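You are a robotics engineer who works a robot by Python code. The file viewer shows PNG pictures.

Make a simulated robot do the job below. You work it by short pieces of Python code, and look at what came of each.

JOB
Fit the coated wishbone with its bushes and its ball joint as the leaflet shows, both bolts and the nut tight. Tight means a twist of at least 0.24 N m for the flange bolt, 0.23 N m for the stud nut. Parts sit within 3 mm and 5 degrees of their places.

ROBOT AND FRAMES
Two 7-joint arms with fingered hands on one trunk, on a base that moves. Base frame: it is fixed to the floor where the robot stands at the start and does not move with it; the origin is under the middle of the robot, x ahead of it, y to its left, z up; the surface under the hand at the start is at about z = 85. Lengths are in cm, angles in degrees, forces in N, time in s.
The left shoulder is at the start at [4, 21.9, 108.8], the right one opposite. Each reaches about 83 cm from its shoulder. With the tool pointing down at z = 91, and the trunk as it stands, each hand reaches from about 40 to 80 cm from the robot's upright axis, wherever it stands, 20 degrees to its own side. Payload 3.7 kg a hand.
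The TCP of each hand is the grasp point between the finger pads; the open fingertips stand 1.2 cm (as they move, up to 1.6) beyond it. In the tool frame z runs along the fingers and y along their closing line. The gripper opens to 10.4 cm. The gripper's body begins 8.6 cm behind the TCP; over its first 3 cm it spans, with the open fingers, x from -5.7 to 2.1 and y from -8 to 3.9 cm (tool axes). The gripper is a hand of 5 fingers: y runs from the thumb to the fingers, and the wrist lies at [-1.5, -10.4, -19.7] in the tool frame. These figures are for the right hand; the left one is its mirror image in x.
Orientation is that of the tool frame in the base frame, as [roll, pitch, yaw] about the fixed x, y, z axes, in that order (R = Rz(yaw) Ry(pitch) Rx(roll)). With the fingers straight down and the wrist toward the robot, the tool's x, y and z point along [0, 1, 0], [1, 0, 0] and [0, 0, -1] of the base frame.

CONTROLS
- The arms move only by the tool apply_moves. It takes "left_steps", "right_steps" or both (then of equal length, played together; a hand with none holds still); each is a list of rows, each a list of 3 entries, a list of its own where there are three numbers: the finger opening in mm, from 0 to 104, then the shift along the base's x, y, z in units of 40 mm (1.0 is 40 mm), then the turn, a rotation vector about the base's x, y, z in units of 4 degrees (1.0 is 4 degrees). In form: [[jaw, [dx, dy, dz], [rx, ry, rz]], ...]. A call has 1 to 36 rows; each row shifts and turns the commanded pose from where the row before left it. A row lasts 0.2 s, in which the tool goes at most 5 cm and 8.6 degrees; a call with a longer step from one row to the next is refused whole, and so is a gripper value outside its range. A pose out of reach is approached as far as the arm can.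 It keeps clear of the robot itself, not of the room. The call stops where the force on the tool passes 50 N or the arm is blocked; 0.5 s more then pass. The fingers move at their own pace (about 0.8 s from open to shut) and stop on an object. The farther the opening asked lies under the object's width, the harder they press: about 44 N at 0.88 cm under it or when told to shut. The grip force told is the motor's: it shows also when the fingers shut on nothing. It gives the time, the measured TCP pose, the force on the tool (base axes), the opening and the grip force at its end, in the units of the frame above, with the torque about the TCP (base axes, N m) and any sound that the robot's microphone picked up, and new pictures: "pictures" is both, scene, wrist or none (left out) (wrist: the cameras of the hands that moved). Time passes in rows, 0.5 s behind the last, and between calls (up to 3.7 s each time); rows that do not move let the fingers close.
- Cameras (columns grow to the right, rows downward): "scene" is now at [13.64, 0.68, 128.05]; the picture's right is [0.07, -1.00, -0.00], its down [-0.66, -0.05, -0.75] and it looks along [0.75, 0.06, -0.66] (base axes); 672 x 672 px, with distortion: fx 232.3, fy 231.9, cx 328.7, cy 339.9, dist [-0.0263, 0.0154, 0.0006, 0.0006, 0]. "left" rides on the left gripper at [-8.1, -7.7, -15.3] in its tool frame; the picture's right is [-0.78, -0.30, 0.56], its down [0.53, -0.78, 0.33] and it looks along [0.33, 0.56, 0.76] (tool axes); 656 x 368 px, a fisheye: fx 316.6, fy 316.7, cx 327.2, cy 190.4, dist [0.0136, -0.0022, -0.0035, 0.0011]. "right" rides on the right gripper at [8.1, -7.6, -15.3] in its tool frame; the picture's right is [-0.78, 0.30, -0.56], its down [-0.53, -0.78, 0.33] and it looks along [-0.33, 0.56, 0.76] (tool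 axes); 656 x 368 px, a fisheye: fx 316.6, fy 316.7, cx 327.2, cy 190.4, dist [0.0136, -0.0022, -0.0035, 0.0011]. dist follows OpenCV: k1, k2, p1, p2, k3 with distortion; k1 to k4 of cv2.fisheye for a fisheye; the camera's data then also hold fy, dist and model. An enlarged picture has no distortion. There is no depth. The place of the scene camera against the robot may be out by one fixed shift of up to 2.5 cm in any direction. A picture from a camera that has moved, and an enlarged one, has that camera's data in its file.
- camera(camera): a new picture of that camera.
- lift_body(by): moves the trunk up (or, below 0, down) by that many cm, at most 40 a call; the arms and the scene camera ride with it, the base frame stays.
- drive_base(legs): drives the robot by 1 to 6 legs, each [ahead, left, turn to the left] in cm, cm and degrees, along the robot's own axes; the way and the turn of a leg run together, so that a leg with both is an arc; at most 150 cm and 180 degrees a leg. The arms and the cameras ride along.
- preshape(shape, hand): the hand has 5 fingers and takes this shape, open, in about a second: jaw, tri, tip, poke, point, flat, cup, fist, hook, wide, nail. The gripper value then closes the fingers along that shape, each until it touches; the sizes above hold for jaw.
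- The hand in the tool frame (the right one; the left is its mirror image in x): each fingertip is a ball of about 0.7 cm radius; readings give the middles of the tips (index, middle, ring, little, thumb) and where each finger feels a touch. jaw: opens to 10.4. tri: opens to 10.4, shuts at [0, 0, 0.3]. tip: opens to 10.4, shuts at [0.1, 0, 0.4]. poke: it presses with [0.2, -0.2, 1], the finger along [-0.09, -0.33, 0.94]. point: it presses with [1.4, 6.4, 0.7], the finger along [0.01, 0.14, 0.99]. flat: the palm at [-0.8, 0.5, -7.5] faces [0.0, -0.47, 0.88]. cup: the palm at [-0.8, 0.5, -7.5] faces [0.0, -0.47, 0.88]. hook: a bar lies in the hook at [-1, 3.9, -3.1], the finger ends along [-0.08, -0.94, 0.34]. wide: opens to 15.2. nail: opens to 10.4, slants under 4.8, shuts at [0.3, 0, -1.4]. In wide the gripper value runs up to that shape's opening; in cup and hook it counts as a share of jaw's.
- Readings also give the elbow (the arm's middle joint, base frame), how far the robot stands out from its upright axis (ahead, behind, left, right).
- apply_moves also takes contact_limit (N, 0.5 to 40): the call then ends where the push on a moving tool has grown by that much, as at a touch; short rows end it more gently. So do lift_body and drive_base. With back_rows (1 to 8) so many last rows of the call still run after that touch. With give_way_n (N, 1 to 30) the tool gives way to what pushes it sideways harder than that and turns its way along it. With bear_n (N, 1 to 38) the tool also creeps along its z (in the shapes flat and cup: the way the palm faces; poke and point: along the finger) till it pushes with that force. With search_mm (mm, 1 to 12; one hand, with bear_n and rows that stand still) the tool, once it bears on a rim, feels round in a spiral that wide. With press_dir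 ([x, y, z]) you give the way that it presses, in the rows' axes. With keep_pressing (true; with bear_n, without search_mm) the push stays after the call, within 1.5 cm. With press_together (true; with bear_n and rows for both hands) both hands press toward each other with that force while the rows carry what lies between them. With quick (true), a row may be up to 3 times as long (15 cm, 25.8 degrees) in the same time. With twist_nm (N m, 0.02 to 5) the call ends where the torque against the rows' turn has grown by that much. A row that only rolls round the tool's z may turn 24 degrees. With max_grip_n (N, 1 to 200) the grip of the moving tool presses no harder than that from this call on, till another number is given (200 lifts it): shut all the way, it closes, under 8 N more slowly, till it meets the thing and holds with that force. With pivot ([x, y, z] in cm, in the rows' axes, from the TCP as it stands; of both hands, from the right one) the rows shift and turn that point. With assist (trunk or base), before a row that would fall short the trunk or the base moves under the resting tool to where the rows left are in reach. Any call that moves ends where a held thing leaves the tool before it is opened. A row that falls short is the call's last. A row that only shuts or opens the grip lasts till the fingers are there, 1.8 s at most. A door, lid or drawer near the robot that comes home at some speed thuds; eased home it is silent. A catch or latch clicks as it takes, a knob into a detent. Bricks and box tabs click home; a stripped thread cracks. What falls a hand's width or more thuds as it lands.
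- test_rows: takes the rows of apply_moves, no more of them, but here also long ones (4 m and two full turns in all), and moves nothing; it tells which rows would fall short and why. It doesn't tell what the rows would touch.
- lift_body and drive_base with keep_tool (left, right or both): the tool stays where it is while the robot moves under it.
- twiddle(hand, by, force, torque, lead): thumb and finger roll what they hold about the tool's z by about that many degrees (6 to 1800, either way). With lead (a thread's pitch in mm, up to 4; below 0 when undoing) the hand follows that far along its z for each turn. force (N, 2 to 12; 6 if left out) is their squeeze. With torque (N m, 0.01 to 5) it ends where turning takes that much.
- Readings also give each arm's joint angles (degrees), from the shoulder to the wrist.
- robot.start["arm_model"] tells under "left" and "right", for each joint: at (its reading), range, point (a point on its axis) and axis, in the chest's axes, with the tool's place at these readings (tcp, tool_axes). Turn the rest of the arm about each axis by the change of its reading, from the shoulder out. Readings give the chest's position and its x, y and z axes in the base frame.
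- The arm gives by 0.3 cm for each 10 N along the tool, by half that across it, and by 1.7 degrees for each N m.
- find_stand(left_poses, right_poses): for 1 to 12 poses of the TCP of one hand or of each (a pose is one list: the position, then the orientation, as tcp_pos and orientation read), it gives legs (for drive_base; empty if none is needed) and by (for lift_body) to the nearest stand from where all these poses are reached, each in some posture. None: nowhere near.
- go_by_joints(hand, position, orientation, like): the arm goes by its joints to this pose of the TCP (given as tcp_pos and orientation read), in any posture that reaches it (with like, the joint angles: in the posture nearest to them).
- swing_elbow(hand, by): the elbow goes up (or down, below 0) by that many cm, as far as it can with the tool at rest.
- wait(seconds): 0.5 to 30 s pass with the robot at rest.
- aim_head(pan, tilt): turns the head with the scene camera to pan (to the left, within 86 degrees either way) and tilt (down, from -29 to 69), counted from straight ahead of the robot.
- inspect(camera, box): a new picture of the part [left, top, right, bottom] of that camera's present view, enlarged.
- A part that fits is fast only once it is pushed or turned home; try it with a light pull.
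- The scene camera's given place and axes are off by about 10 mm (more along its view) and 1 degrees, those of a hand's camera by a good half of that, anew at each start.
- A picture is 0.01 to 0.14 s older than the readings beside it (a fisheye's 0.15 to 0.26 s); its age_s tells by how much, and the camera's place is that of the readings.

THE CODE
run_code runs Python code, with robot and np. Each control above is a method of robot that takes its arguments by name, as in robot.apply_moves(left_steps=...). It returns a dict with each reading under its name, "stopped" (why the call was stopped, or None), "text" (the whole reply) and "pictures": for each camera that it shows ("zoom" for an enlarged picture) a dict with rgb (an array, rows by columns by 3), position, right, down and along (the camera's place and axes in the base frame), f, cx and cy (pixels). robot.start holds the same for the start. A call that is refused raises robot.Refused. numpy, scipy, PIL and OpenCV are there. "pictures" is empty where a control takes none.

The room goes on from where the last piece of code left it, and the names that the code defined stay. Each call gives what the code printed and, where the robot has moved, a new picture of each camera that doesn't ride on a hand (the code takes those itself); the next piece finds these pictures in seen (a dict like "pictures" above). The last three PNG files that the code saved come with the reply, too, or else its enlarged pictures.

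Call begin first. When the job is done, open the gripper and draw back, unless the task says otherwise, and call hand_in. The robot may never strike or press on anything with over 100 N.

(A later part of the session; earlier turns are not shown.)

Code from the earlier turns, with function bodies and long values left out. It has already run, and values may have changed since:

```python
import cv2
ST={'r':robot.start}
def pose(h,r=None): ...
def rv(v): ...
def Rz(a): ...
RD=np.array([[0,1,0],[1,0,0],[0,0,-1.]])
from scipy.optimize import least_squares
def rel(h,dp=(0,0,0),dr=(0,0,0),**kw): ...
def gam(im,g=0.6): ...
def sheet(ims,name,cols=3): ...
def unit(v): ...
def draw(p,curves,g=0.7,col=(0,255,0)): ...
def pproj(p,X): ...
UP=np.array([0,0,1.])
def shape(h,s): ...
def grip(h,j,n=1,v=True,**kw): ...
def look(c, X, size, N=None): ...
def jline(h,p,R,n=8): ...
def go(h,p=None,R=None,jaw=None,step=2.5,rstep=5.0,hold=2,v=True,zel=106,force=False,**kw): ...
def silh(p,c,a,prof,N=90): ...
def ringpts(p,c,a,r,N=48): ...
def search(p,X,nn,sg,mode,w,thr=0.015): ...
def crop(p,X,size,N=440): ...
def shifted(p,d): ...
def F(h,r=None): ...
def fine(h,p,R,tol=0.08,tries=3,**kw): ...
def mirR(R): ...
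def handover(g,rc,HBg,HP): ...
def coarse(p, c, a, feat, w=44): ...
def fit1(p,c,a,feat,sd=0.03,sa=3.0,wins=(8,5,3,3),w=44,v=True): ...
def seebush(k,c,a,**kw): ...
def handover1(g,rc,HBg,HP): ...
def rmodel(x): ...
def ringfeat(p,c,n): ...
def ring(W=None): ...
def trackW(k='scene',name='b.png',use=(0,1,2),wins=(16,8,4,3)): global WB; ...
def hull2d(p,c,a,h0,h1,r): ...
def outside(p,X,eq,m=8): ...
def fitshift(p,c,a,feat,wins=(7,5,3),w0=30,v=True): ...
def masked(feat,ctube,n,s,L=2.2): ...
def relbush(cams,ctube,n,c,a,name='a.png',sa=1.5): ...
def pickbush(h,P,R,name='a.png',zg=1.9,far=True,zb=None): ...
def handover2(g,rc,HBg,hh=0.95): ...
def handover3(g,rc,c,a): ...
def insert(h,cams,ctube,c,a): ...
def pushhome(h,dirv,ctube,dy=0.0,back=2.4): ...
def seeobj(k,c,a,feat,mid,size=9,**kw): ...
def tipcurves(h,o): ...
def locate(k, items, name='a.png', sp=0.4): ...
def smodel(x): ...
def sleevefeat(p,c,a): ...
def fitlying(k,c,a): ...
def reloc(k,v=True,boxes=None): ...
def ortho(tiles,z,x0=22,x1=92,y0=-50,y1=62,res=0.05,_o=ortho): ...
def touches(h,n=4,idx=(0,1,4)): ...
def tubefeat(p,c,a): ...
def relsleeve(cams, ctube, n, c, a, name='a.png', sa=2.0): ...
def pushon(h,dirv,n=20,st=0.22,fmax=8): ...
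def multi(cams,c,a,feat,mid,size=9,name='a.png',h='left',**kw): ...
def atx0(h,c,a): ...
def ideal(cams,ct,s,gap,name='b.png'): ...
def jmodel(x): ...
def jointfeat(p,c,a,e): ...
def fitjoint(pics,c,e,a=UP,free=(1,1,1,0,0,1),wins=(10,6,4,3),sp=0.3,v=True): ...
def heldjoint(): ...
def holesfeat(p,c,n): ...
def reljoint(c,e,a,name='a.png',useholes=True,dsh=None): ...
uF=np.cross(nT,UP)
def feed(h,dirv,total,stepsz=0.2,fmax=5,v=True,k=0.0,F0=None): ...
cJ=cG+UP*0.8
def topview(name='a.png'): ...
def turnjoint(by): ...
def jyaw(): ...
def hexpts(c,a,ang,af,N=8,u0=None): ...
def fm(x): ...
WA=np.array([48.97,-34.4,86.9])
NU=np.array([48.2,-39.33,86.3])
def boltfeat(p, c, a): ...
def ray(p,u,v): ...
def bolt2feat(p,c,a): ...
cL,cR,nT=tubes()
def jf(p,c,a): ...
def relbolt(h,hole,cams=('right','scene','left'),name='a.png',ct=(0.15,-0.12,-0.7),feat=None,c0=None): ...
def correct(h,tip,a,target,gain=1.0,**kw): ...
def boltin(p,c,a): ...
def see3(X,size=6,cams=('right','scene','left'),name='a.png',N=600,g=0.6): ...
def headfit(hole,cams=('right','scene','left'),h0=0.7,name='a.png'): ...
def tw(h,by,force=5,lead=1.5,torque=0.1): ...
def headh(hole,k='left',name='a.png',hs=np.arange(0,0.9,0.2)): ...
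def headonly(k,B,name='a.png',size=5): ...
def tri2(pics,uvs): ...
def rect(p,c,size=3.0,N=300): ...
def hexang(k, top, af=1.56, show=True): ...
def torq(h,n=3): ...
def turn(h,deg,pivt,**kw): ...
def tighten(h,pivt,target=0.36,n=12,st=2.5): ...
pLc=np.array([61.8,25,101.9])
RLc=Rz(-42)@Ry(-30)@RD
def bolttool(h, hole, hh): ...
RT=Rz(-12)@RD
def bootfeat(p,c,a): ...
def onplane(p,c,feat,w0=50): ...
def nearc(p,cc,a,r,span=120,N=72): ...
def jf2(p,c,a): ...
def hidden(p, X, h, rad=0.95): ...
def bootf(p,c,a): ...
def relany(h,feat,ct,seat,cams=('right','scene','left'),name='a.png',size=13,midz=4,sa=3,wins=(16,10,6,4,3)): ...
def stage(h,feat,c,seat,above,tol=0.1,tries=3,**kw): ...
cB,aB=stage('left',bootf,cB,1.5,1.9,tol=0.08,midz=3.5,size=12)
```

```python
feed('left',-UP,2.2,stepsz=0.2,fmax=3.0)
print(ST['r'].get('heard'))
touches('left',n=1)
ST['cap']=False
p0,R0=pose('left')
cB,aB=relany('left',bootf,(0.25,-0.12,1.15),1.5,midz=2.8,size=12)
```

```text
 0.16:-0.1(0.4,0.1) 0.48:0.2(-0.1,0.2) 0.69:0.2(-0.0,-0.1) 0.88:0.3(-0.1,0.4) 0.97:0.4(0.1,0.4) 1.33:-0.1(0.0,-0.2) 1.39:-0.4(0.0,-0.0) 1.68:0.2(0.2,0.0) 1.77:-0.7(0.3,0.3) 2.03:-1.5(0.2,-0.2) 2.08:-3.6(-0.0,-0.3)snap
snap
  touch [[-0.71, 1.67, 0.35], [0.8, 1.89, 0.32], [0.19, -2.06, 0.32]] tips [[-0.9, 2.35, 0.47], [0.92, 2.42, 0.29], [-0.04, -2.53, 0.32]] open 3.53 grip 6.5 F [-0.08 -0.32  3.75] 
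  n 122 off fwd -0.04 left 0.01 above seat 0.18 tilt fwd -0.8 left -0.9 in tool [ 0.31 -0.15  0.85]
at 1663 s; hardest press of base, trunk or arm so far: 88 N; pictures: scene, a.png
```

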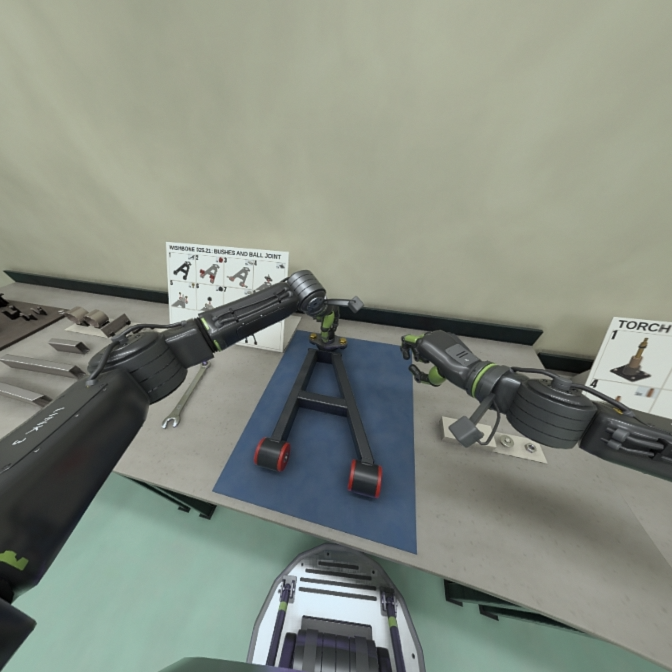

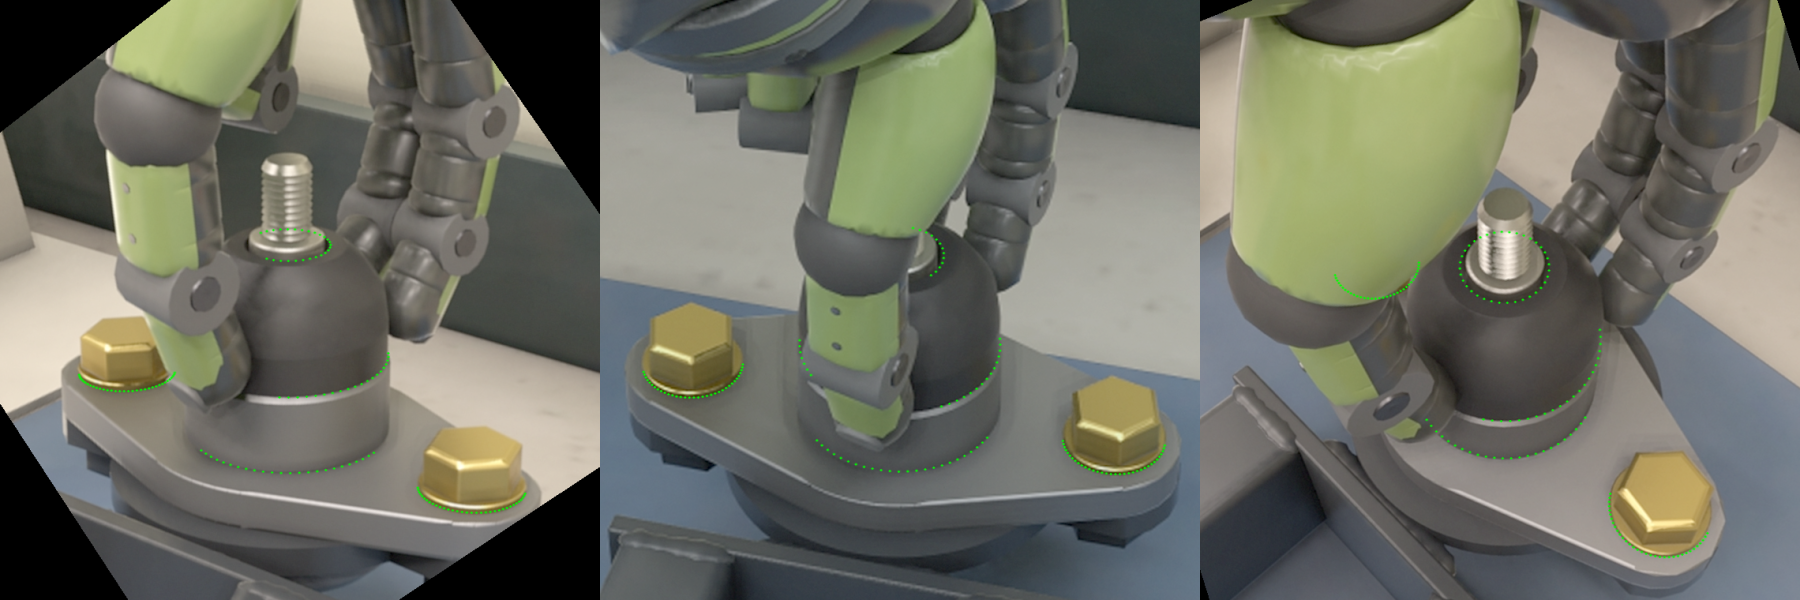

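```python
grip('left',24,max_grip_n=10)
feed('left',-UP,0.4,stepsz=0.1,fmax=7.0)
grip('left',56,n=2)
rel('left',(0,0,7.5),hold=0,step=1.5)
go('left',pLc,RLc,jaw=20)
pics=see3(cJ+[0,0,2.8],9,cams=('right','left'),N=700)
```

```text
L p [73.63, 6.85, 93.77] o [179.7, -0.1, 78.4] F [-0.43, -0.31, 3.6] T [0.02, 0.02, 0.04] open 3.36 grip 9.1 q [74, 19, -75, 70, 49, -64, 41] elb 112
   left_touch : [[-0.69, 1.79, 0.45], [0.78, 1.81, 0.3], None, None, [0.2, -1.97, 0.3]]
   tips [[-0.86, 2.18, 0.34], [0.92, 2.42, 0.29], [2.43, -0.36, -6.47], [3.7, -0.56, -6.96], [-0.04, -2.53, 0.32]]
 0.04:-5.2(0.4,-0.4) 0.04:-5.2(0.8,-0.5) 0.06:-6.5(0.6,-0.6) 0.14:-8.0(0.9,0.1)
L p [73.74, 6.75, 93.73] o [179.6, -0.1, 78.6] F [-0.17, 0.26, 0.31] T [0.0, 0.01, 0.03] open 5.6 grip 0.2 q [74, 19, -75, 70, 48, -64, 42] elb 112
   tips [[-0.93, 3.53, 0.33], [0.9, 3.48, 0.33], [2.47, -0.7, -5.59], [3.58, -0.86, -6.14], [0.04, -3.61, 0.34]]
L p [73.71, 6.79, 100.85] o [179.6, -0.1, 78.6] F [0.7, -0.7, 0.3] T [-0.01, 0.01, 0.01] open 5.6 grip 0.1 q [79, 20, -72, 72, 52, -71, 40] elb 116
L p [61.59, 25.28, 101.51] o [149.9, 0.2, 48.1] F [-0.18, 0.2, -0.1] T [-0.01, 0.0, 0.03] open 2.04 grip 0.0 q [54, 73, -60, 106, 108, -24, -32] elb 115
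  off by 0.52
at 1677 s; hardest press of base, trunk or arm so far: 88 N; pictures: scene, a.png
```

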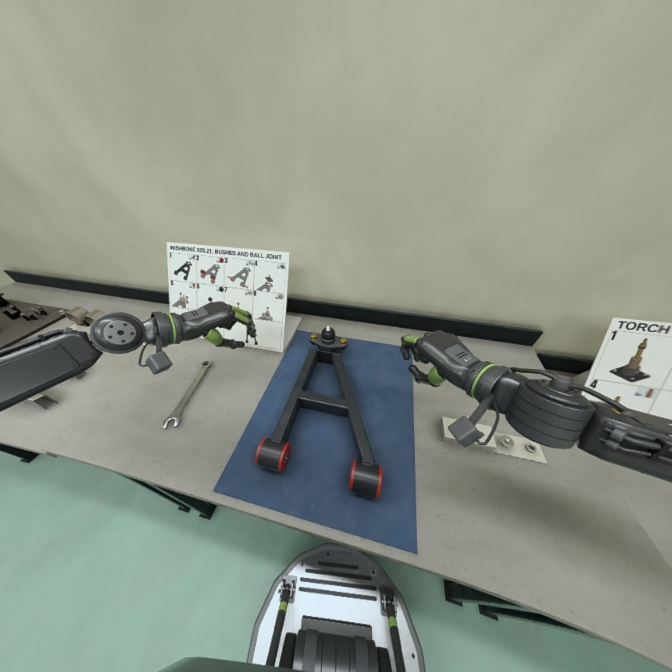

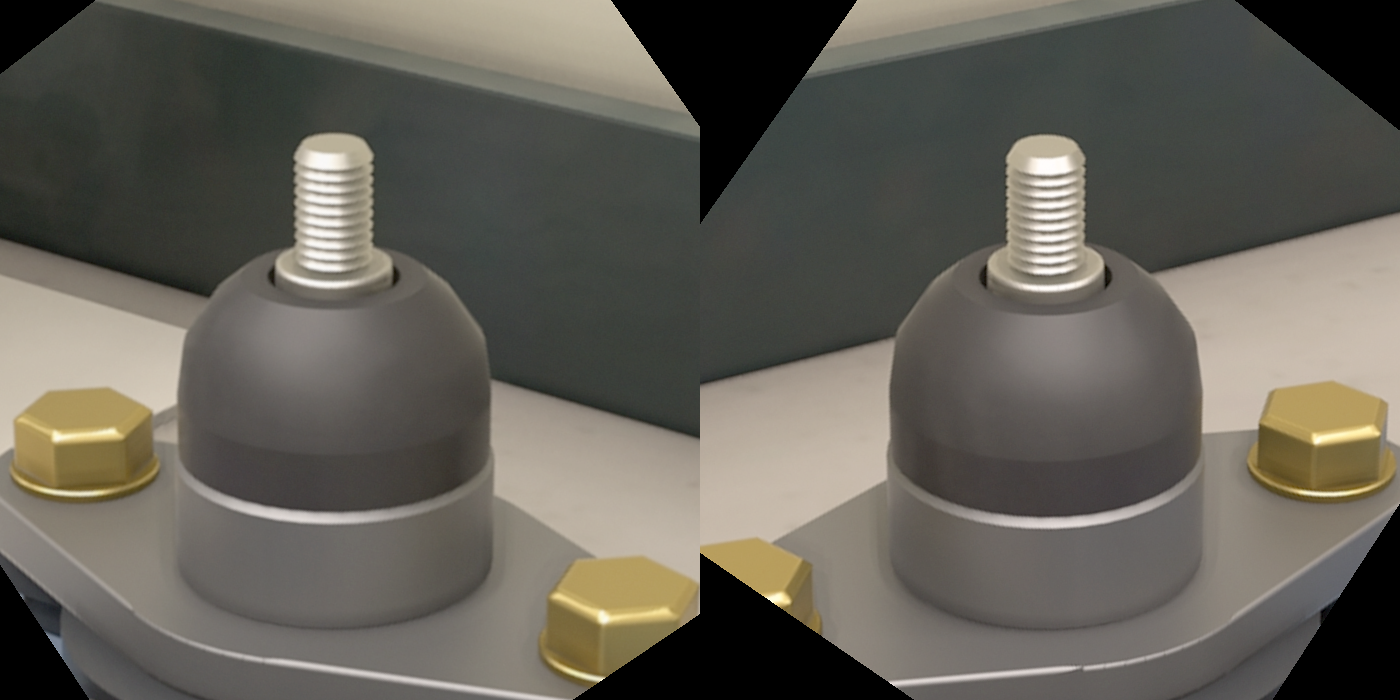

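```python
RW=Rz(-8.5)@RD
print(WA,NU)
print(jline('right',WA+np.array([0,0,10]),RW,n=4))
go('right',WA+np.array([0,0,11]),RW)
shape('right','tri'); grip('right',40,n=2)
go('right',WA+np.array([0,0,2.6]),RW,step=1.5)
def washf(p,c,a):   # c: middle of the top face
    X,nn=silh(p,c,a,[(-0.36,1.28),(-0.03,1.28),(0,1.25)],64); return [(X,nn,0,'g'),ringpts(p,c,a,0.56,24)+(1,'g')]
xx,o0=reloc('right'); p0,R0=pose('right')
q=crop(look('right',WA,7),WA,5,600); X=onplane(q,WA-xx[:3],washf,w0=30); print('in tool',R0.T@(X-p0),'true',X+xx[:3])
q2=crop(look('scene',WA,9),WA,7,600)
sheet([draw(q,[f[0] for f in washf(q,X,UP)],g=0.9),gam(q2['rgb'],0.9)],'a.png',2)
```

```text
[ 48.97 -34.4   86.9 ] [ 48.2  -39.33  86.3 ]
[[ 68.25  71.91 -83.73 136.    18.15 -44.21  71.23   0.     0.03 116.82]
 [ 70.3   78.93 -83.63 137.53  29.75 -50.46  69.21   0.01   0.03 118.47]
 [ 71.76  84.63 -82.97 136.24  40.94 -56.46  66.23   0.     0.03 119.66]
 [ 72.57  88.62 -82.31 132.23  50.47 -62.79  62.97   0.     0.02 120.41]]
R p [48.72, -34.56, 97.81] o [-179.9, -0.4, 81.7] F [0.26, -0.28, -0.2] T [0.03, 0.02, 0.02] open 1.01 grip 0.1 q [72, 90, -79, 133, 53, -64, 62] elb 121
R p [48.74, -34.53, 97.83] o [-180.0, -0.3, 81.7] F [-0.07, -0.04, 0.12] T [0.02, 0.03, -0.01] open 3.94 grip 0.0 q [72, 90, -79, 133, 53, -64, 62] elb 121
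   tips [[0.81, 2.69, 0.39], [-0.96, 2.67, 0.35], [-2.46, -0.67, -5.57], [-3.6, -0.8, -6.17], [-0.01, -2.63, 0.32]]
R p [49.31, -34.39, 89.56] o [179.9, 0.1, 81.3] F [0.15, 0.22, -0.2] T [0.01, 0.01, 0.01] open 3.92 grip 0.1 q [61, 84, -86, 128, 35, -56, 72] elb 118
  reloc right n 476 shift [ 0.02 -0.03  0.17] rot [-0.05 -0.04  0.03] sd [0.   0.   0.   0.   0.01 0.  ] spread [16.5  13.44]
in tool [-0.01 -0.42  2.83] true [ 48.92 -34.37  86.9 ]
at 1686 s; hardest press of base, trunk or arm so far: 88 N; pictures: scene, a.png
```

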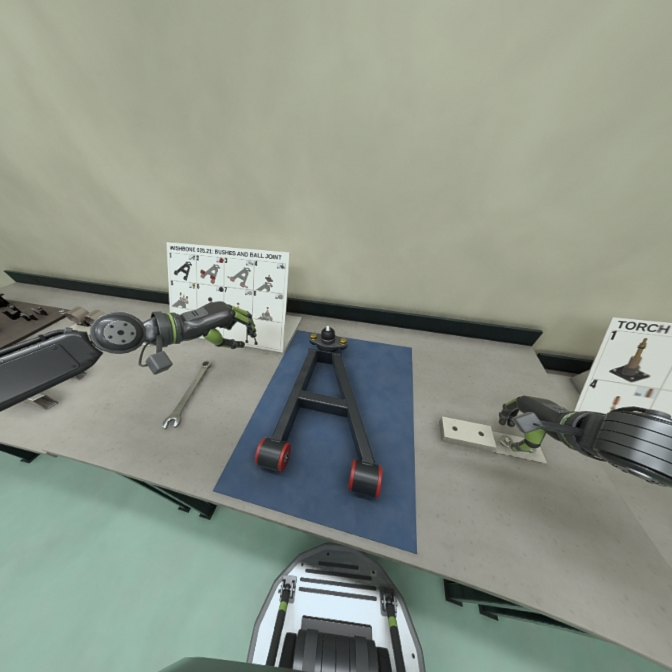

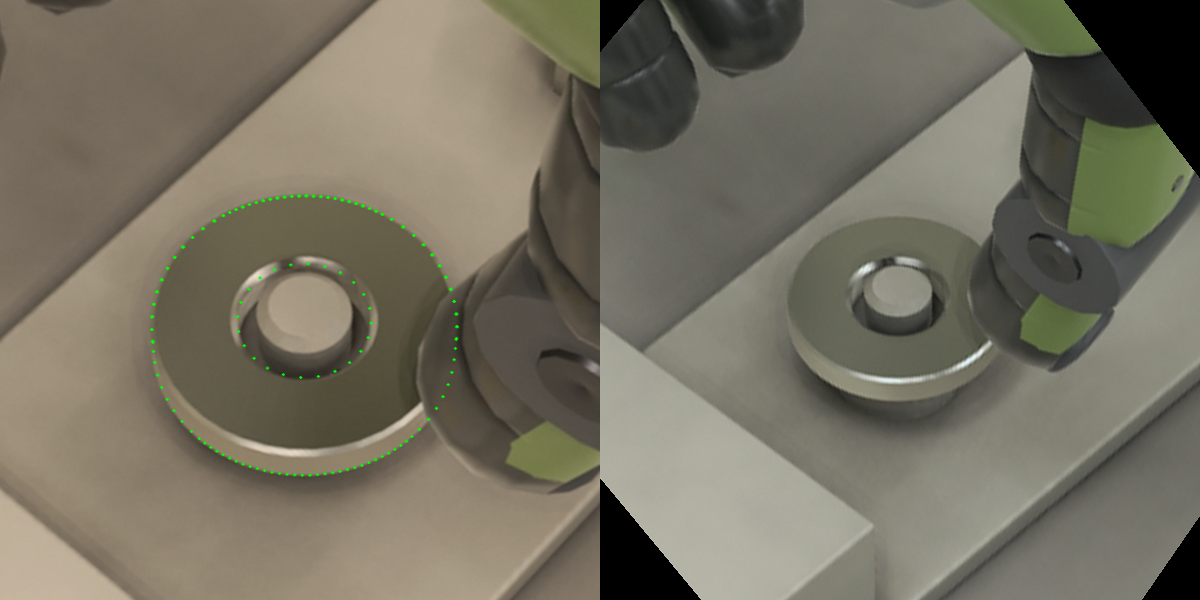

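```python
def homein(h,c,feat,want,size=5,tries=3,tol=0.1,name='a.png'):
    for it in range(tries+1):
        xx,o0=reloc(h,v=False); p0,R0=pose(h)
        q=crop(look(h,c-xx[:3],size+2),c-xx[:3],size,600); X=onplane(q,c-xx[:3],feat,w0=24); e=R0.T@(X-p0); print('  in tool',e,'true',X+xx[:3],'shift',xx[:3])
        d=e-np.array(want)
        if np.abs(d).max()<tol or it==tries: break
        rel(h,R0@d*(1 if it==0 else 0.8),hold=2,step=0.7,v=False)
    if name: sheet([draw(q,[f[0] for f in feat(q,X,UP)]+list(tipcurves(h,q['position'])),g=0.9),gam(crop(look('scene',c,9),c,7,600)['rgb'],0.9)],name,2)
    return e
e=homein('right',WA,washf,(0.05,0.03,0.1))
print(F('right'),ST['r']['right_fingertips'])
```

```text
in tool [-0.01 -0.41  2.83] true [ 48.93 -34.36  86.9 ] shift [ 0.02 -0.02  0.17]
  in tool [-0.04  0.    0.12] true [ 48.96 -34.37  86.9 ] shift [ 0.01 -0.04  0.1 ]
[ 0.08  0.41 -0.34] [[0.81, 2.69, 0.39], [-0.96, 2.67, 0.35], [-2.46, -0.67, -5.57], [-3.6, -0.8, -6.17], [0.08, -2.7, 0.31]]
at 1687 s; hardest press of base, trunk or arm so far: 88 N; pictures: scene, a.png
```

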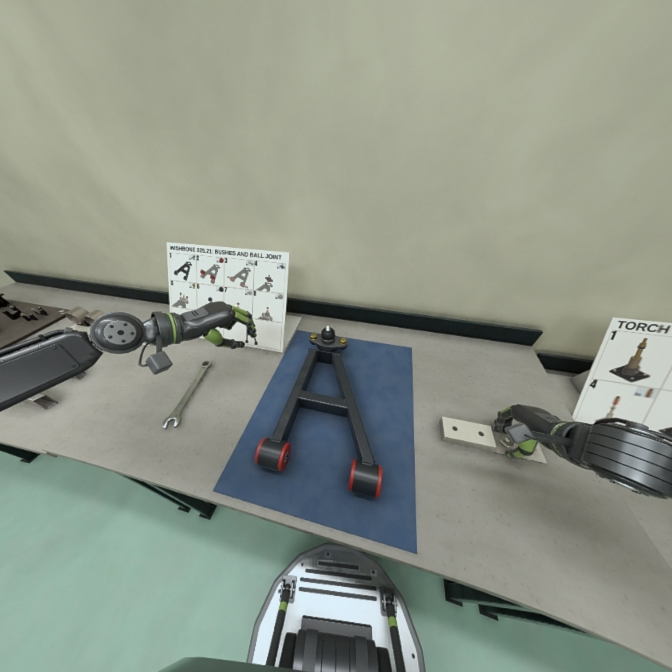

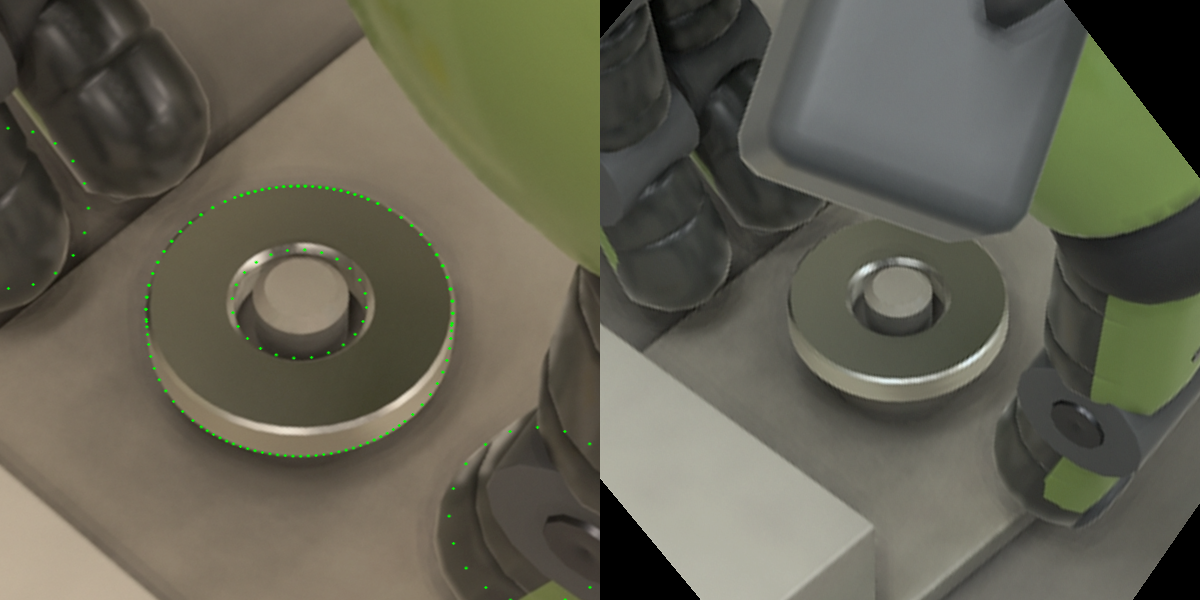

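```python
grip('right',10,max_grip_n=5)
touches('right',n=4)
rel('right',(0,0,0.25),hold=1)
touches('right',n=3)
pics=see3(WA+[0,0,0.2],6,cams=('right','scene'),g=0.9)
```

```text
R p [48.96, -34.31, 86.94] o [179.9, 0.1, 81.3] F [0.21, 0.04, 0.21] T [0.0, 0.0, 0.01] open 2.06 grip 4.9 q [58, 83, -87, 126, 30, -54, 75] elb 118
   right_touch : [[0.66, 1.02, 0.35], [-0.6, 1.32, 0.42], None, None, [0.07, -1.23, 0.33]]
   tips [[0.85, 1.46, 0.39], [-0.92, 1.7, 0.39], [-2.47, -0.73, -5.95], [-3.63, -0.82, -6.5], [0.1, -1.75, 0.25]]
  touch [[0.58, 1.0, 0.41], [-0.62, 1.17, 0.4], [-0.01, -1.2, 0.3]] tips [[0.85, 1.46, 0.39], [-0.92, 1.7, 0.39], [0.1, -1.75, 0.25]] open 1.93 grip 4.7 F [-0.29  0.01  0.1 ] 
R p [48.91, -34.41, 86.99] o [179.9, 0.1, 81.4] F [1.0, 0.9, -0.4] T [-0.01, 0.04, 0.02] open 1.93 grip 4.8 q [58, 83, -87, 126, 30, -54, 75] elb 118
   right_touch : [[0.55, 1.04, 0.37], [-0.67, 1.24, 0.41], None, None, [0.0, -1.23, 0.34]]
  touch [[0.63, 1.0, 0.41], [-0.59, 1.32, 0.4], [0.01, -1.24, 0.29]] tips [[0.85, 1.46, 0.39], [-0.92, 1.7, 0.39], [0.04, -1.74, 0.29]] open 1.93 grip 4.6 F [ 0.56 -0.49 -0.21]
at 1692 s; hardest press of base, trunk or arm so far: 88 N; pictures: scene, a.png
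```

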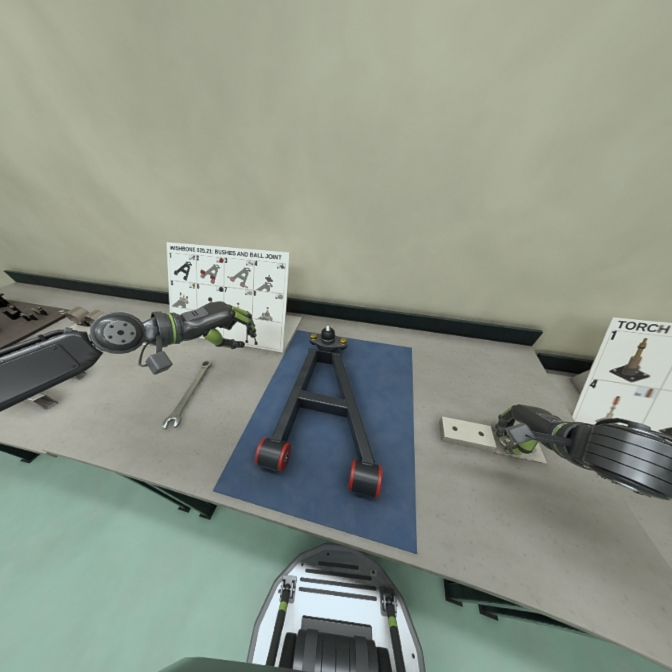

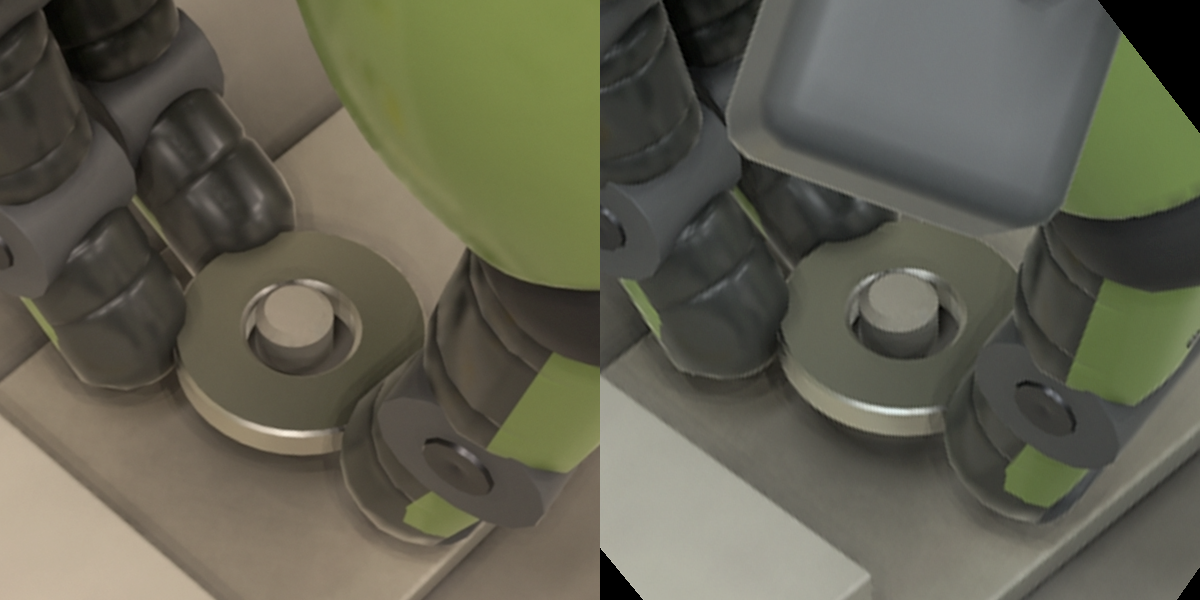

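```python
rel('right',(0,0,0.9),hold=1,step=0.3)
touches('right',n=5)
p0,R0=pose('right')
pics=see3(p0,6,cams=('right','scene'),g=0.9)
```

```text
R p [48.85, -34.33, 88.04] o [179.9, 0.1, 81.4] F [0.2, 0.2, -0.6] T [-0.01, -0.01, 0.01] open 1.93 grip 4.9 q [59, 84, -86, 127, 32, -54, 74] elb 118
   right_touch : [[0.64, 0.94, 0.47], [-0.65, 1.21, 0.34], None, None, [0.03, -1.17, 0.26]]
  touch [[0.62, 0.99, 0.38], [-0.6, 1.23, 0.41], [0.0, -1.22, 0.29]] tips [[0.85, 1.46, 0.39], [-0.92, 1.7, 0.39], [0.04, -1.74, 0.29]] open 1.93 grip 4.4 F [ 0.17 -0.03 -0.09]
at 1696 s; hardest press of base, trunk or arm so far: 88 N; pictures: scene, a.png
```

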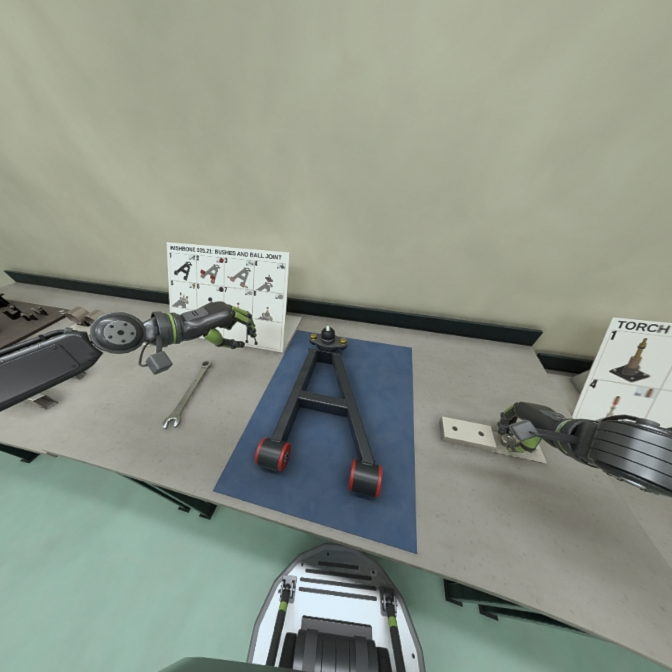

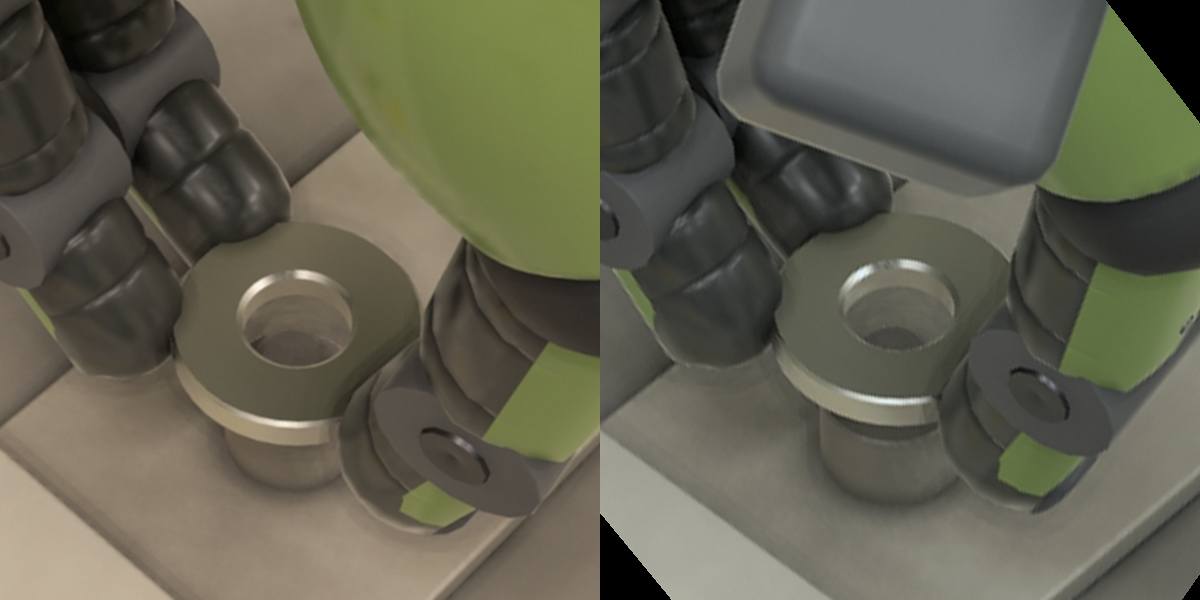

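```python
RS=Rz(20)@RD
p0,R0=pose('right')
go('right',p0+np.array([0,0,2.0]),RW,step=0.8,hold=0)
go('right',np.array([66,-11,91.5]),RS,step=1.5,hold=0)
go('right',np.array([72.5,1.5,98.9]),RS,step=1.2)
touches('right',n=1)
go('right',cJ+np.array([0,0,7.6]),RS,step=1.0)
go('right',cJ+np.array([0,0,6.9]),RS,step=0.5)
touches('right',n=1)
pics=see3(cJ+[0,0,5.6],7)
```

```text
R p [48.93, -34.36, 89.98] o [179.9, 0.1, 81.4] F [-0.4, 0.8, 0.2] T [0.02, -0.01, -0.01] open 1.97 grip 5.3 q [60, 85, -84, 129, 36, -56, 72] elb 119
   right_touch : [[0.68, 0.98, 0.43], [-0.6, 1.27, 0.34], None, None, [-0.13, -1.25, 0.33]]
R p [65.76, -11.12, 91.57] o [179.9, -0.2, 109.8] F [0.3, 0.7, -0.3] T [0.06, -0.03, 0.0] open 1.88 grip 5.3 q [76, 38, -88, 95, 52, -56, 47] elb 115
   right_touch : [[0.59, 0.92, 0.42], [-0.61, 1.24, 0.45], None, None, [0.02, -1.27, 0.3]]
R p [72.57, 1.45, 98.69] o [179.7, 0.1, 110.3] F [0.08, 0.25, -0.17] T [0.01, -0.02, -0.01] open 1.88 grip 4.9 q [84, 13, -84, 68, 60, -62, 41] elb 118
   right_touch : [[0.61, 1.06, 0.44], [-0.57, 1.31, 0.45], None, None, [0.06, -1.35, 0.26]]
  touch [[0.6, 1.0, 0.43], [-0.69, 1.37, 0.35], [-0.01, -1.26, 0.29]] tips [[0.81, 1.48, 0.36], [-0.85, 1.65, 0.44], [-0.01, -1.89, 0.31]] open 1.88 grip 4.9 F [ 0.04  0.2  -0.23] 
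R p [73.75, 7.08, 99.01] o [179.8, 0.1, 110.3] F [-0.12, -0.24, -0.12] T [-0.01, 0.02, 0.02] open 1.88 grip 5.0 q [85, 2, -84, 55, 60, -61, 39] elb 118
   right_touch : [[0.6, 1.01, 0.45], [-0.63, 1.27, 0.39], None, None, [0.04, -1.2, 0.38]]
R p [73.5, 7.25, 97.99] o [-179.6, 0.0, 110.0] F [-0.13, 0.26, -0.38] T [-0.01, 0.01, 0.0] open 1.88 grip 5.0 q [84, 1, -85, 54, 60, -61, 39] elb 118
   right_touch : [[0.65, 0.93, 0.4], [-0.61, 1.31, 0.41], None, None, [0.0, -1.19, 0.25]]
  touch [[0.63, 1.02, 0.33], [-0.59, 1.29, 0.41], [-0.02, -1.22, 0.35]] tips [[0.81, 1.48, 0.36], [-0.85, 1.65, 0.44], [-0.01, -1.89, 0.31]] open 1.88 grip 5.0 F [-0.01 -0.04 -0.03]
at 1711 s; hardest press of base, trunk or arm so far: 88 N; pictures: scene, a.png
```

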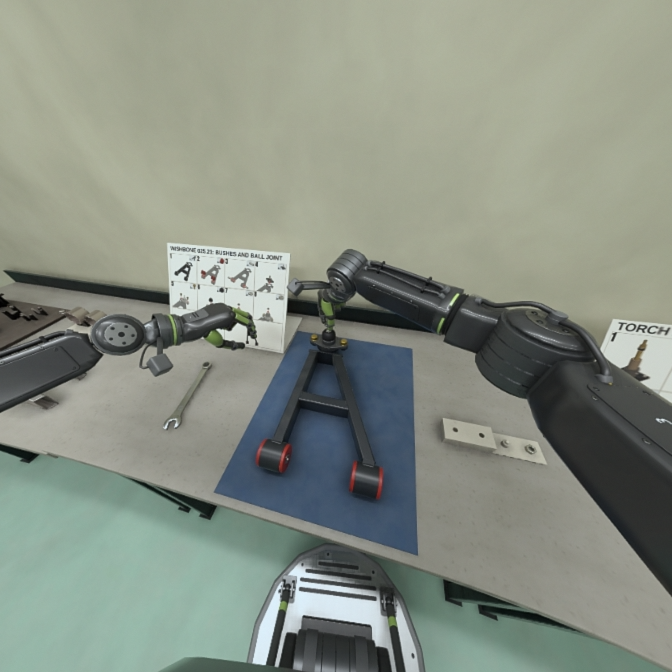

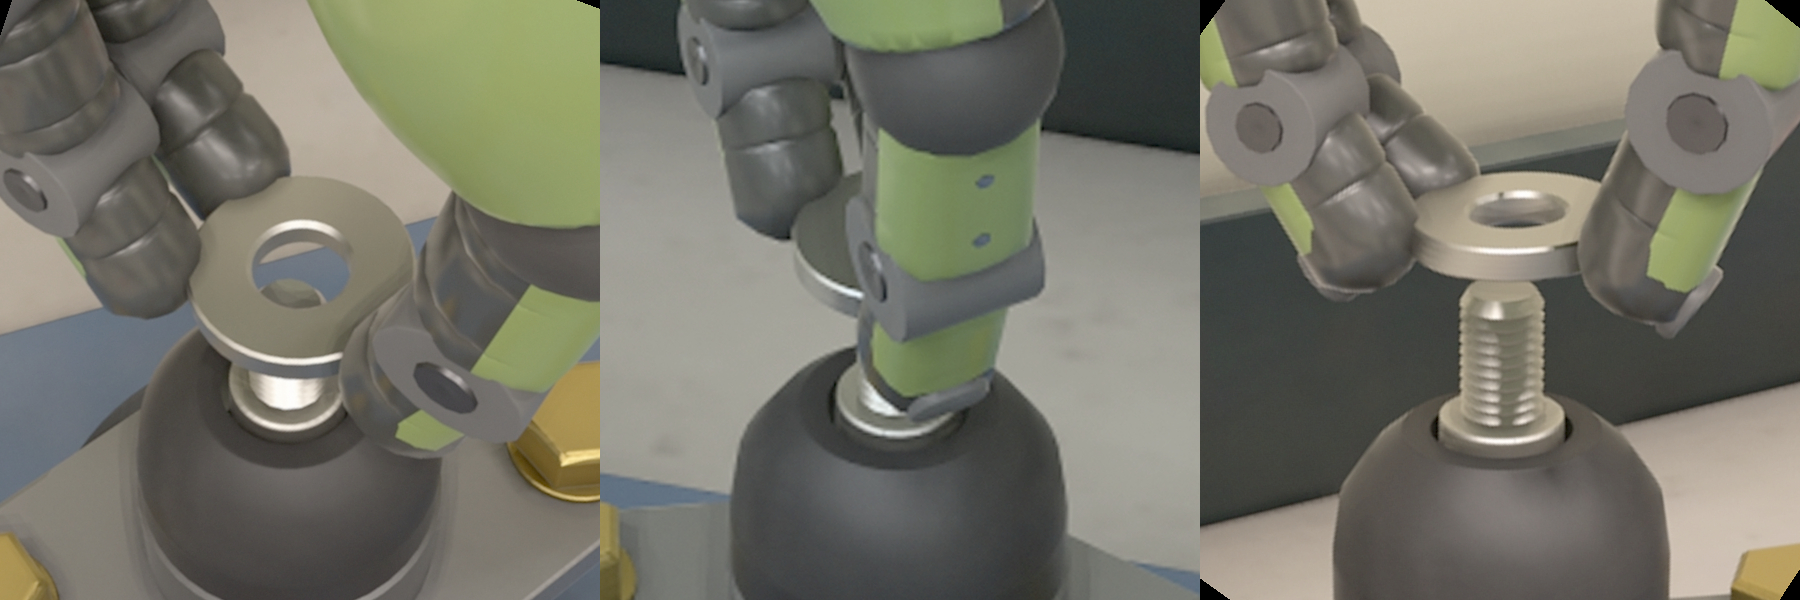

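```python
def nearfing(p,X,h,rad=0.85):
    p0,R0=pose(h); tips=np.array(ST['r'][h+'_fingertips']); k=np.zeros(len(X),bool)
    for i in (0,1):
        if tips[i][2]>-2.5: k|=np.linalg.norm(X-(p0+R0@tips[i]),axis=1)<rad
    return k
def washf2(p,c,a):
    X,nn=silh(p,c,a,[(-0.36,1.28),(-0.03,1.28),(0,1.25)],64); k=~hidden(p,X,'right',1.1)&~nearfing(p,X,'right',1.0)
    X2,n2=ringpts(p,c,a,0.6,24); k2=~hidden(p,X2,'right',1.1)
    return [(X[k],nn[k],0,'g'),(X2[k2],n2[k2],0,'g')]
cW,aW=relany('right',washf2,(0.03,0.05,0.15),4.2+0.36,midz=3.6,size=11,wins=(14,10,6,4,3))
```

```text
n 132 off fwd -0.24 left -0.08 above seat 2.26 tilt fwd 1.9 left 2.4 in tool [-0.03 -0.18 -0.02]
at 1711 s; hardest press of base, trunk or arm so far: 88 N; pictures: a.png
```

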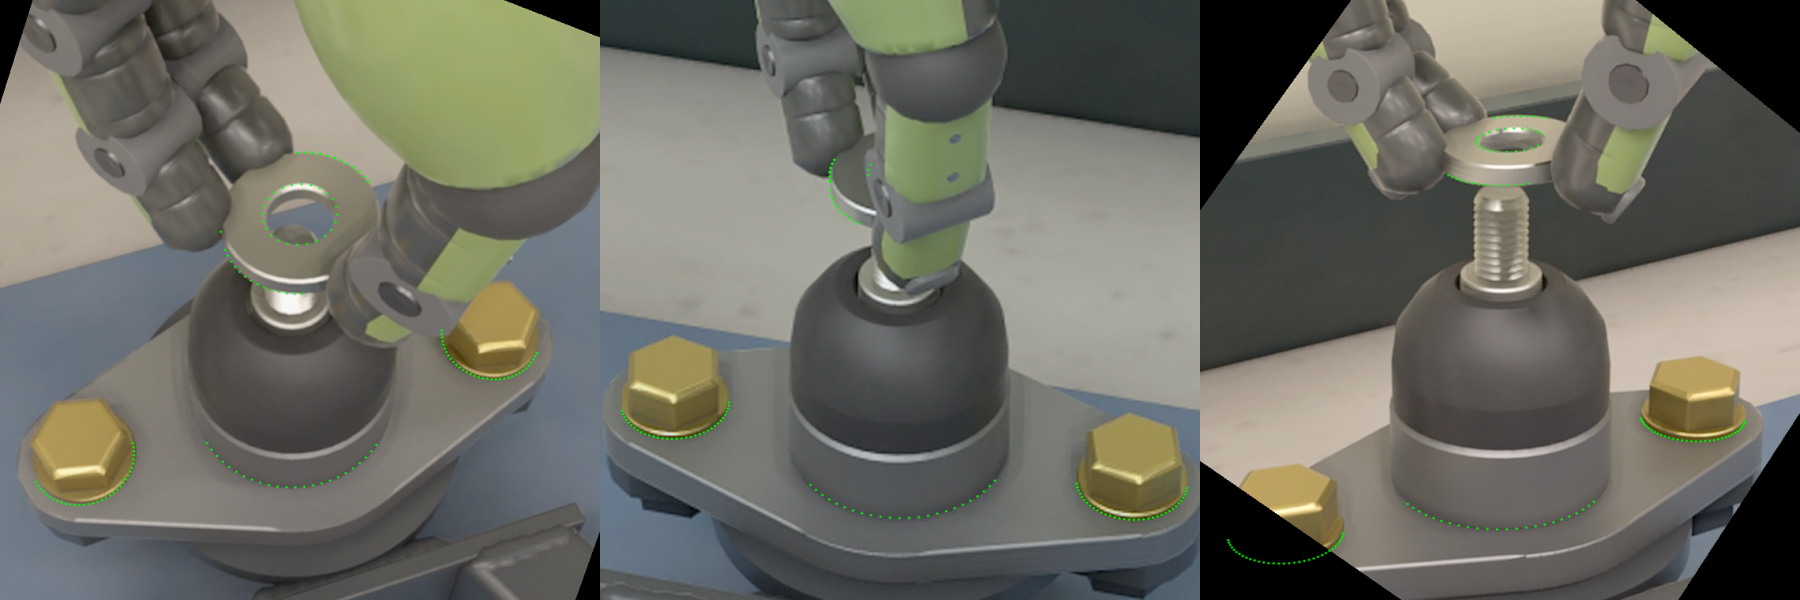

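```python
cW,aW=stage('right',washf2,cW,4.56,1.72,tol=0.08,tries=5,midz=3.6,size=11,wins=(12,8,6,4,3),name=None)
e=cW-cJ
if np.hypot(e[0],e[1])<0.11:
    feed('right',-UP,1.0,stepsz=0.2,fmax=1.3)
touches('right',n=1)
pics=see3(cJ+[0,0,5.0],6,cams=('right','left'))
```

```text
F [-0.19 -0.12 -0.07]
  n 126 off fwd -0.02 left 0.07 above seat 1.77 tilt fwd 1.0 left 2.7 in tool [-0.12 -0.2  -0.02]
 0.34:0.2(0.2,-0.2) 0.42:-0.1(0.0,-0.1) 0.68:-0.0(0.1,0.1) 0.83:-0.0(-0.0,-0.1) 1.00:-0.1(-0.1,0.0)
  touch [[0.64, 0.99, 0.4], [-0.62, 1.32, 0.44], [0.05, -1.21, 0.26]] tips [[0.81, 1.48, 0.36], [-0.85, 1.65, 0.44], [-0.01, -1.89, 0.31]] open 1.87 grip 5.0 F [ 0.35  0.23 -0.04]
at 1718 s; hardest press of base, trunk or arm so far: 88 N; pictures: scene, a.png
```

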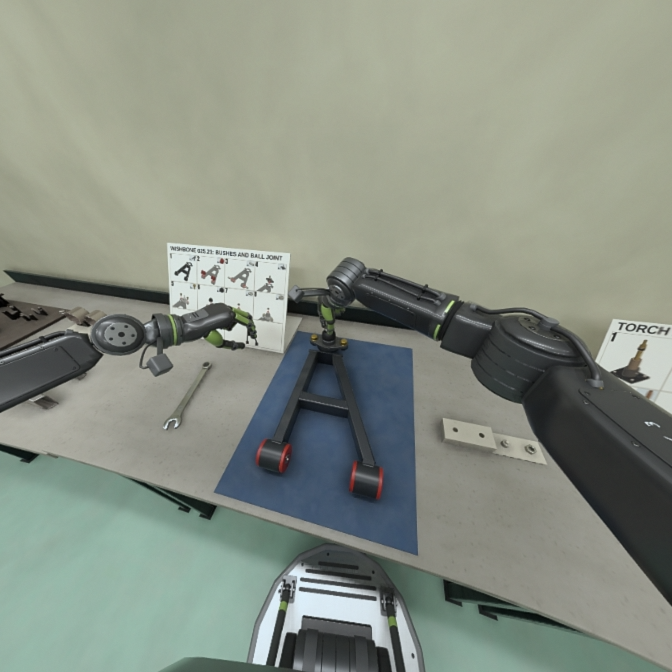

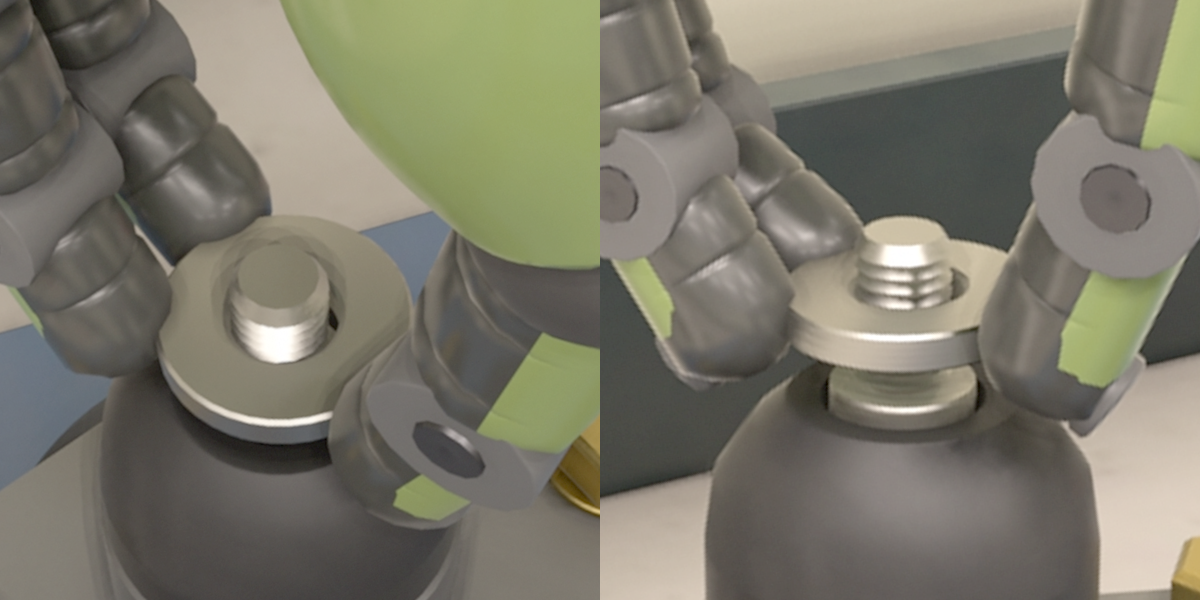

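```python
feed('right',-UP,1.05,stepsz=0.15,fmax=1.5)
touches('right',n=1)
pics=see3(cJ+[0,0,4.6],6,cams=('right','left'),name='a.png')
```

```text
0.16:-0.0(-0.9,0.4) 0.30:-0.4(-0.1,0.2) 0.52:-0.4(-0.0,0.1) 0.56:-2.3(-1.3,0.4)
  touch [[0.58, 0.98, 0.43], [-0.64, 1.3, 0.76], [0.01, -1.19, 0.27]] tips [[0.93, 1.53, 0.43], [-0.87, 1.7, 0.39], [0.0, -1.78, 0.38]] open 1.93 grip 5.0 F [0.85 0.33 2.44]
at 1723 s; hardest press of base, trunk or arm so far: 88 N; pictures: scene, a.png
```

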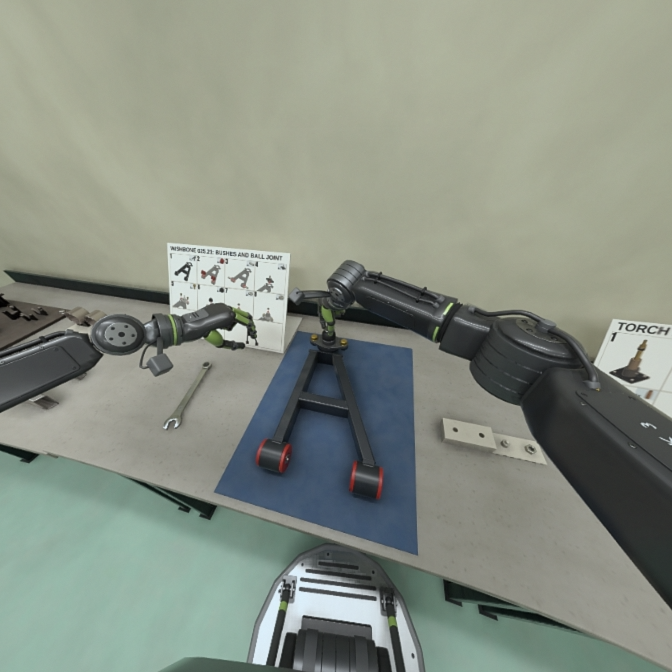

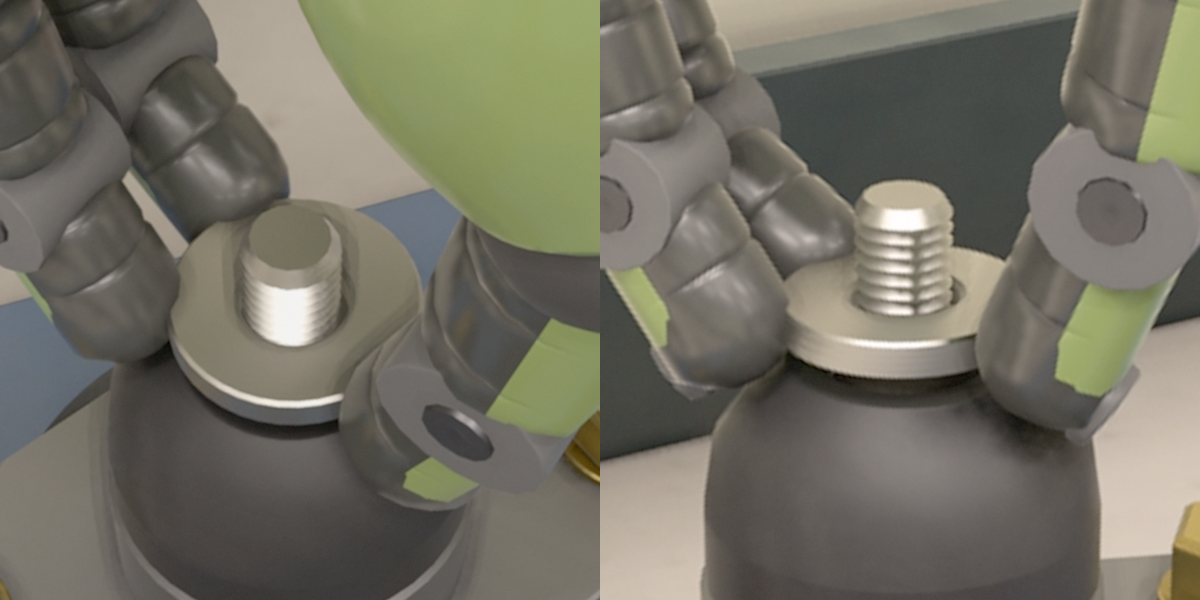

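```python
grip('right',42,n=2)
rel('right',(0,0,5),hold=1,step=1.0)
pics=see3(cJ+[0,0,4.4],6,cams=('right','left','scene'),name='a.png')
print(jline('right',NU+np.array([0,0,11]),Rz(21.5)@RD,n=4))
```

```text
R p [73.65, 7.44, 95.86] o [-179.6, 0.0, 110.0] F [0.36, -0.07, 0.36] T [-0.02, -0.01, 0.02] open 4.32 grip 0.1 q [82, 0, -85, 53, 59, -58, 39] elb 117
   tips [[0.85, 2.86, 0.37], [-0.94, 2.74, 0.4], [-2.48, -0.64, -5.74], [-3.7, -0.77, -6.25], [0.02, -2.97, 0.31]]
R p [73.51, 7.3, 100.82] o [-179.6, 0.0, 110.0] F [0.8, -0.2, -0.2] T [0.01, 0.01, -0.01] open 4.32 grip 0.1 q [86, 1, -82, 54, 61, -64, 38] elb 119
[[ 82.8   27.7  -82.24  89.66  58.29 -67.11  45.66   0.02   0.06 117.83]
 [ 79.94  51.82 -81.66 110.23  60.37 -63.79  42.74   0.01   0.03 117.83]
 [ 77.25  76.49 -82.26 120.17  68.33 -53.86  28.83   0.01   0.05 119.48]
 [ 76.4   98.1  -86.27 118.58  87.23 -43.47  -0.26   0.02   0.12 122.  ]]
at 1726 s; hardest press of base, trunk or arm so far: 88 N; pictures: scene, a.png
```

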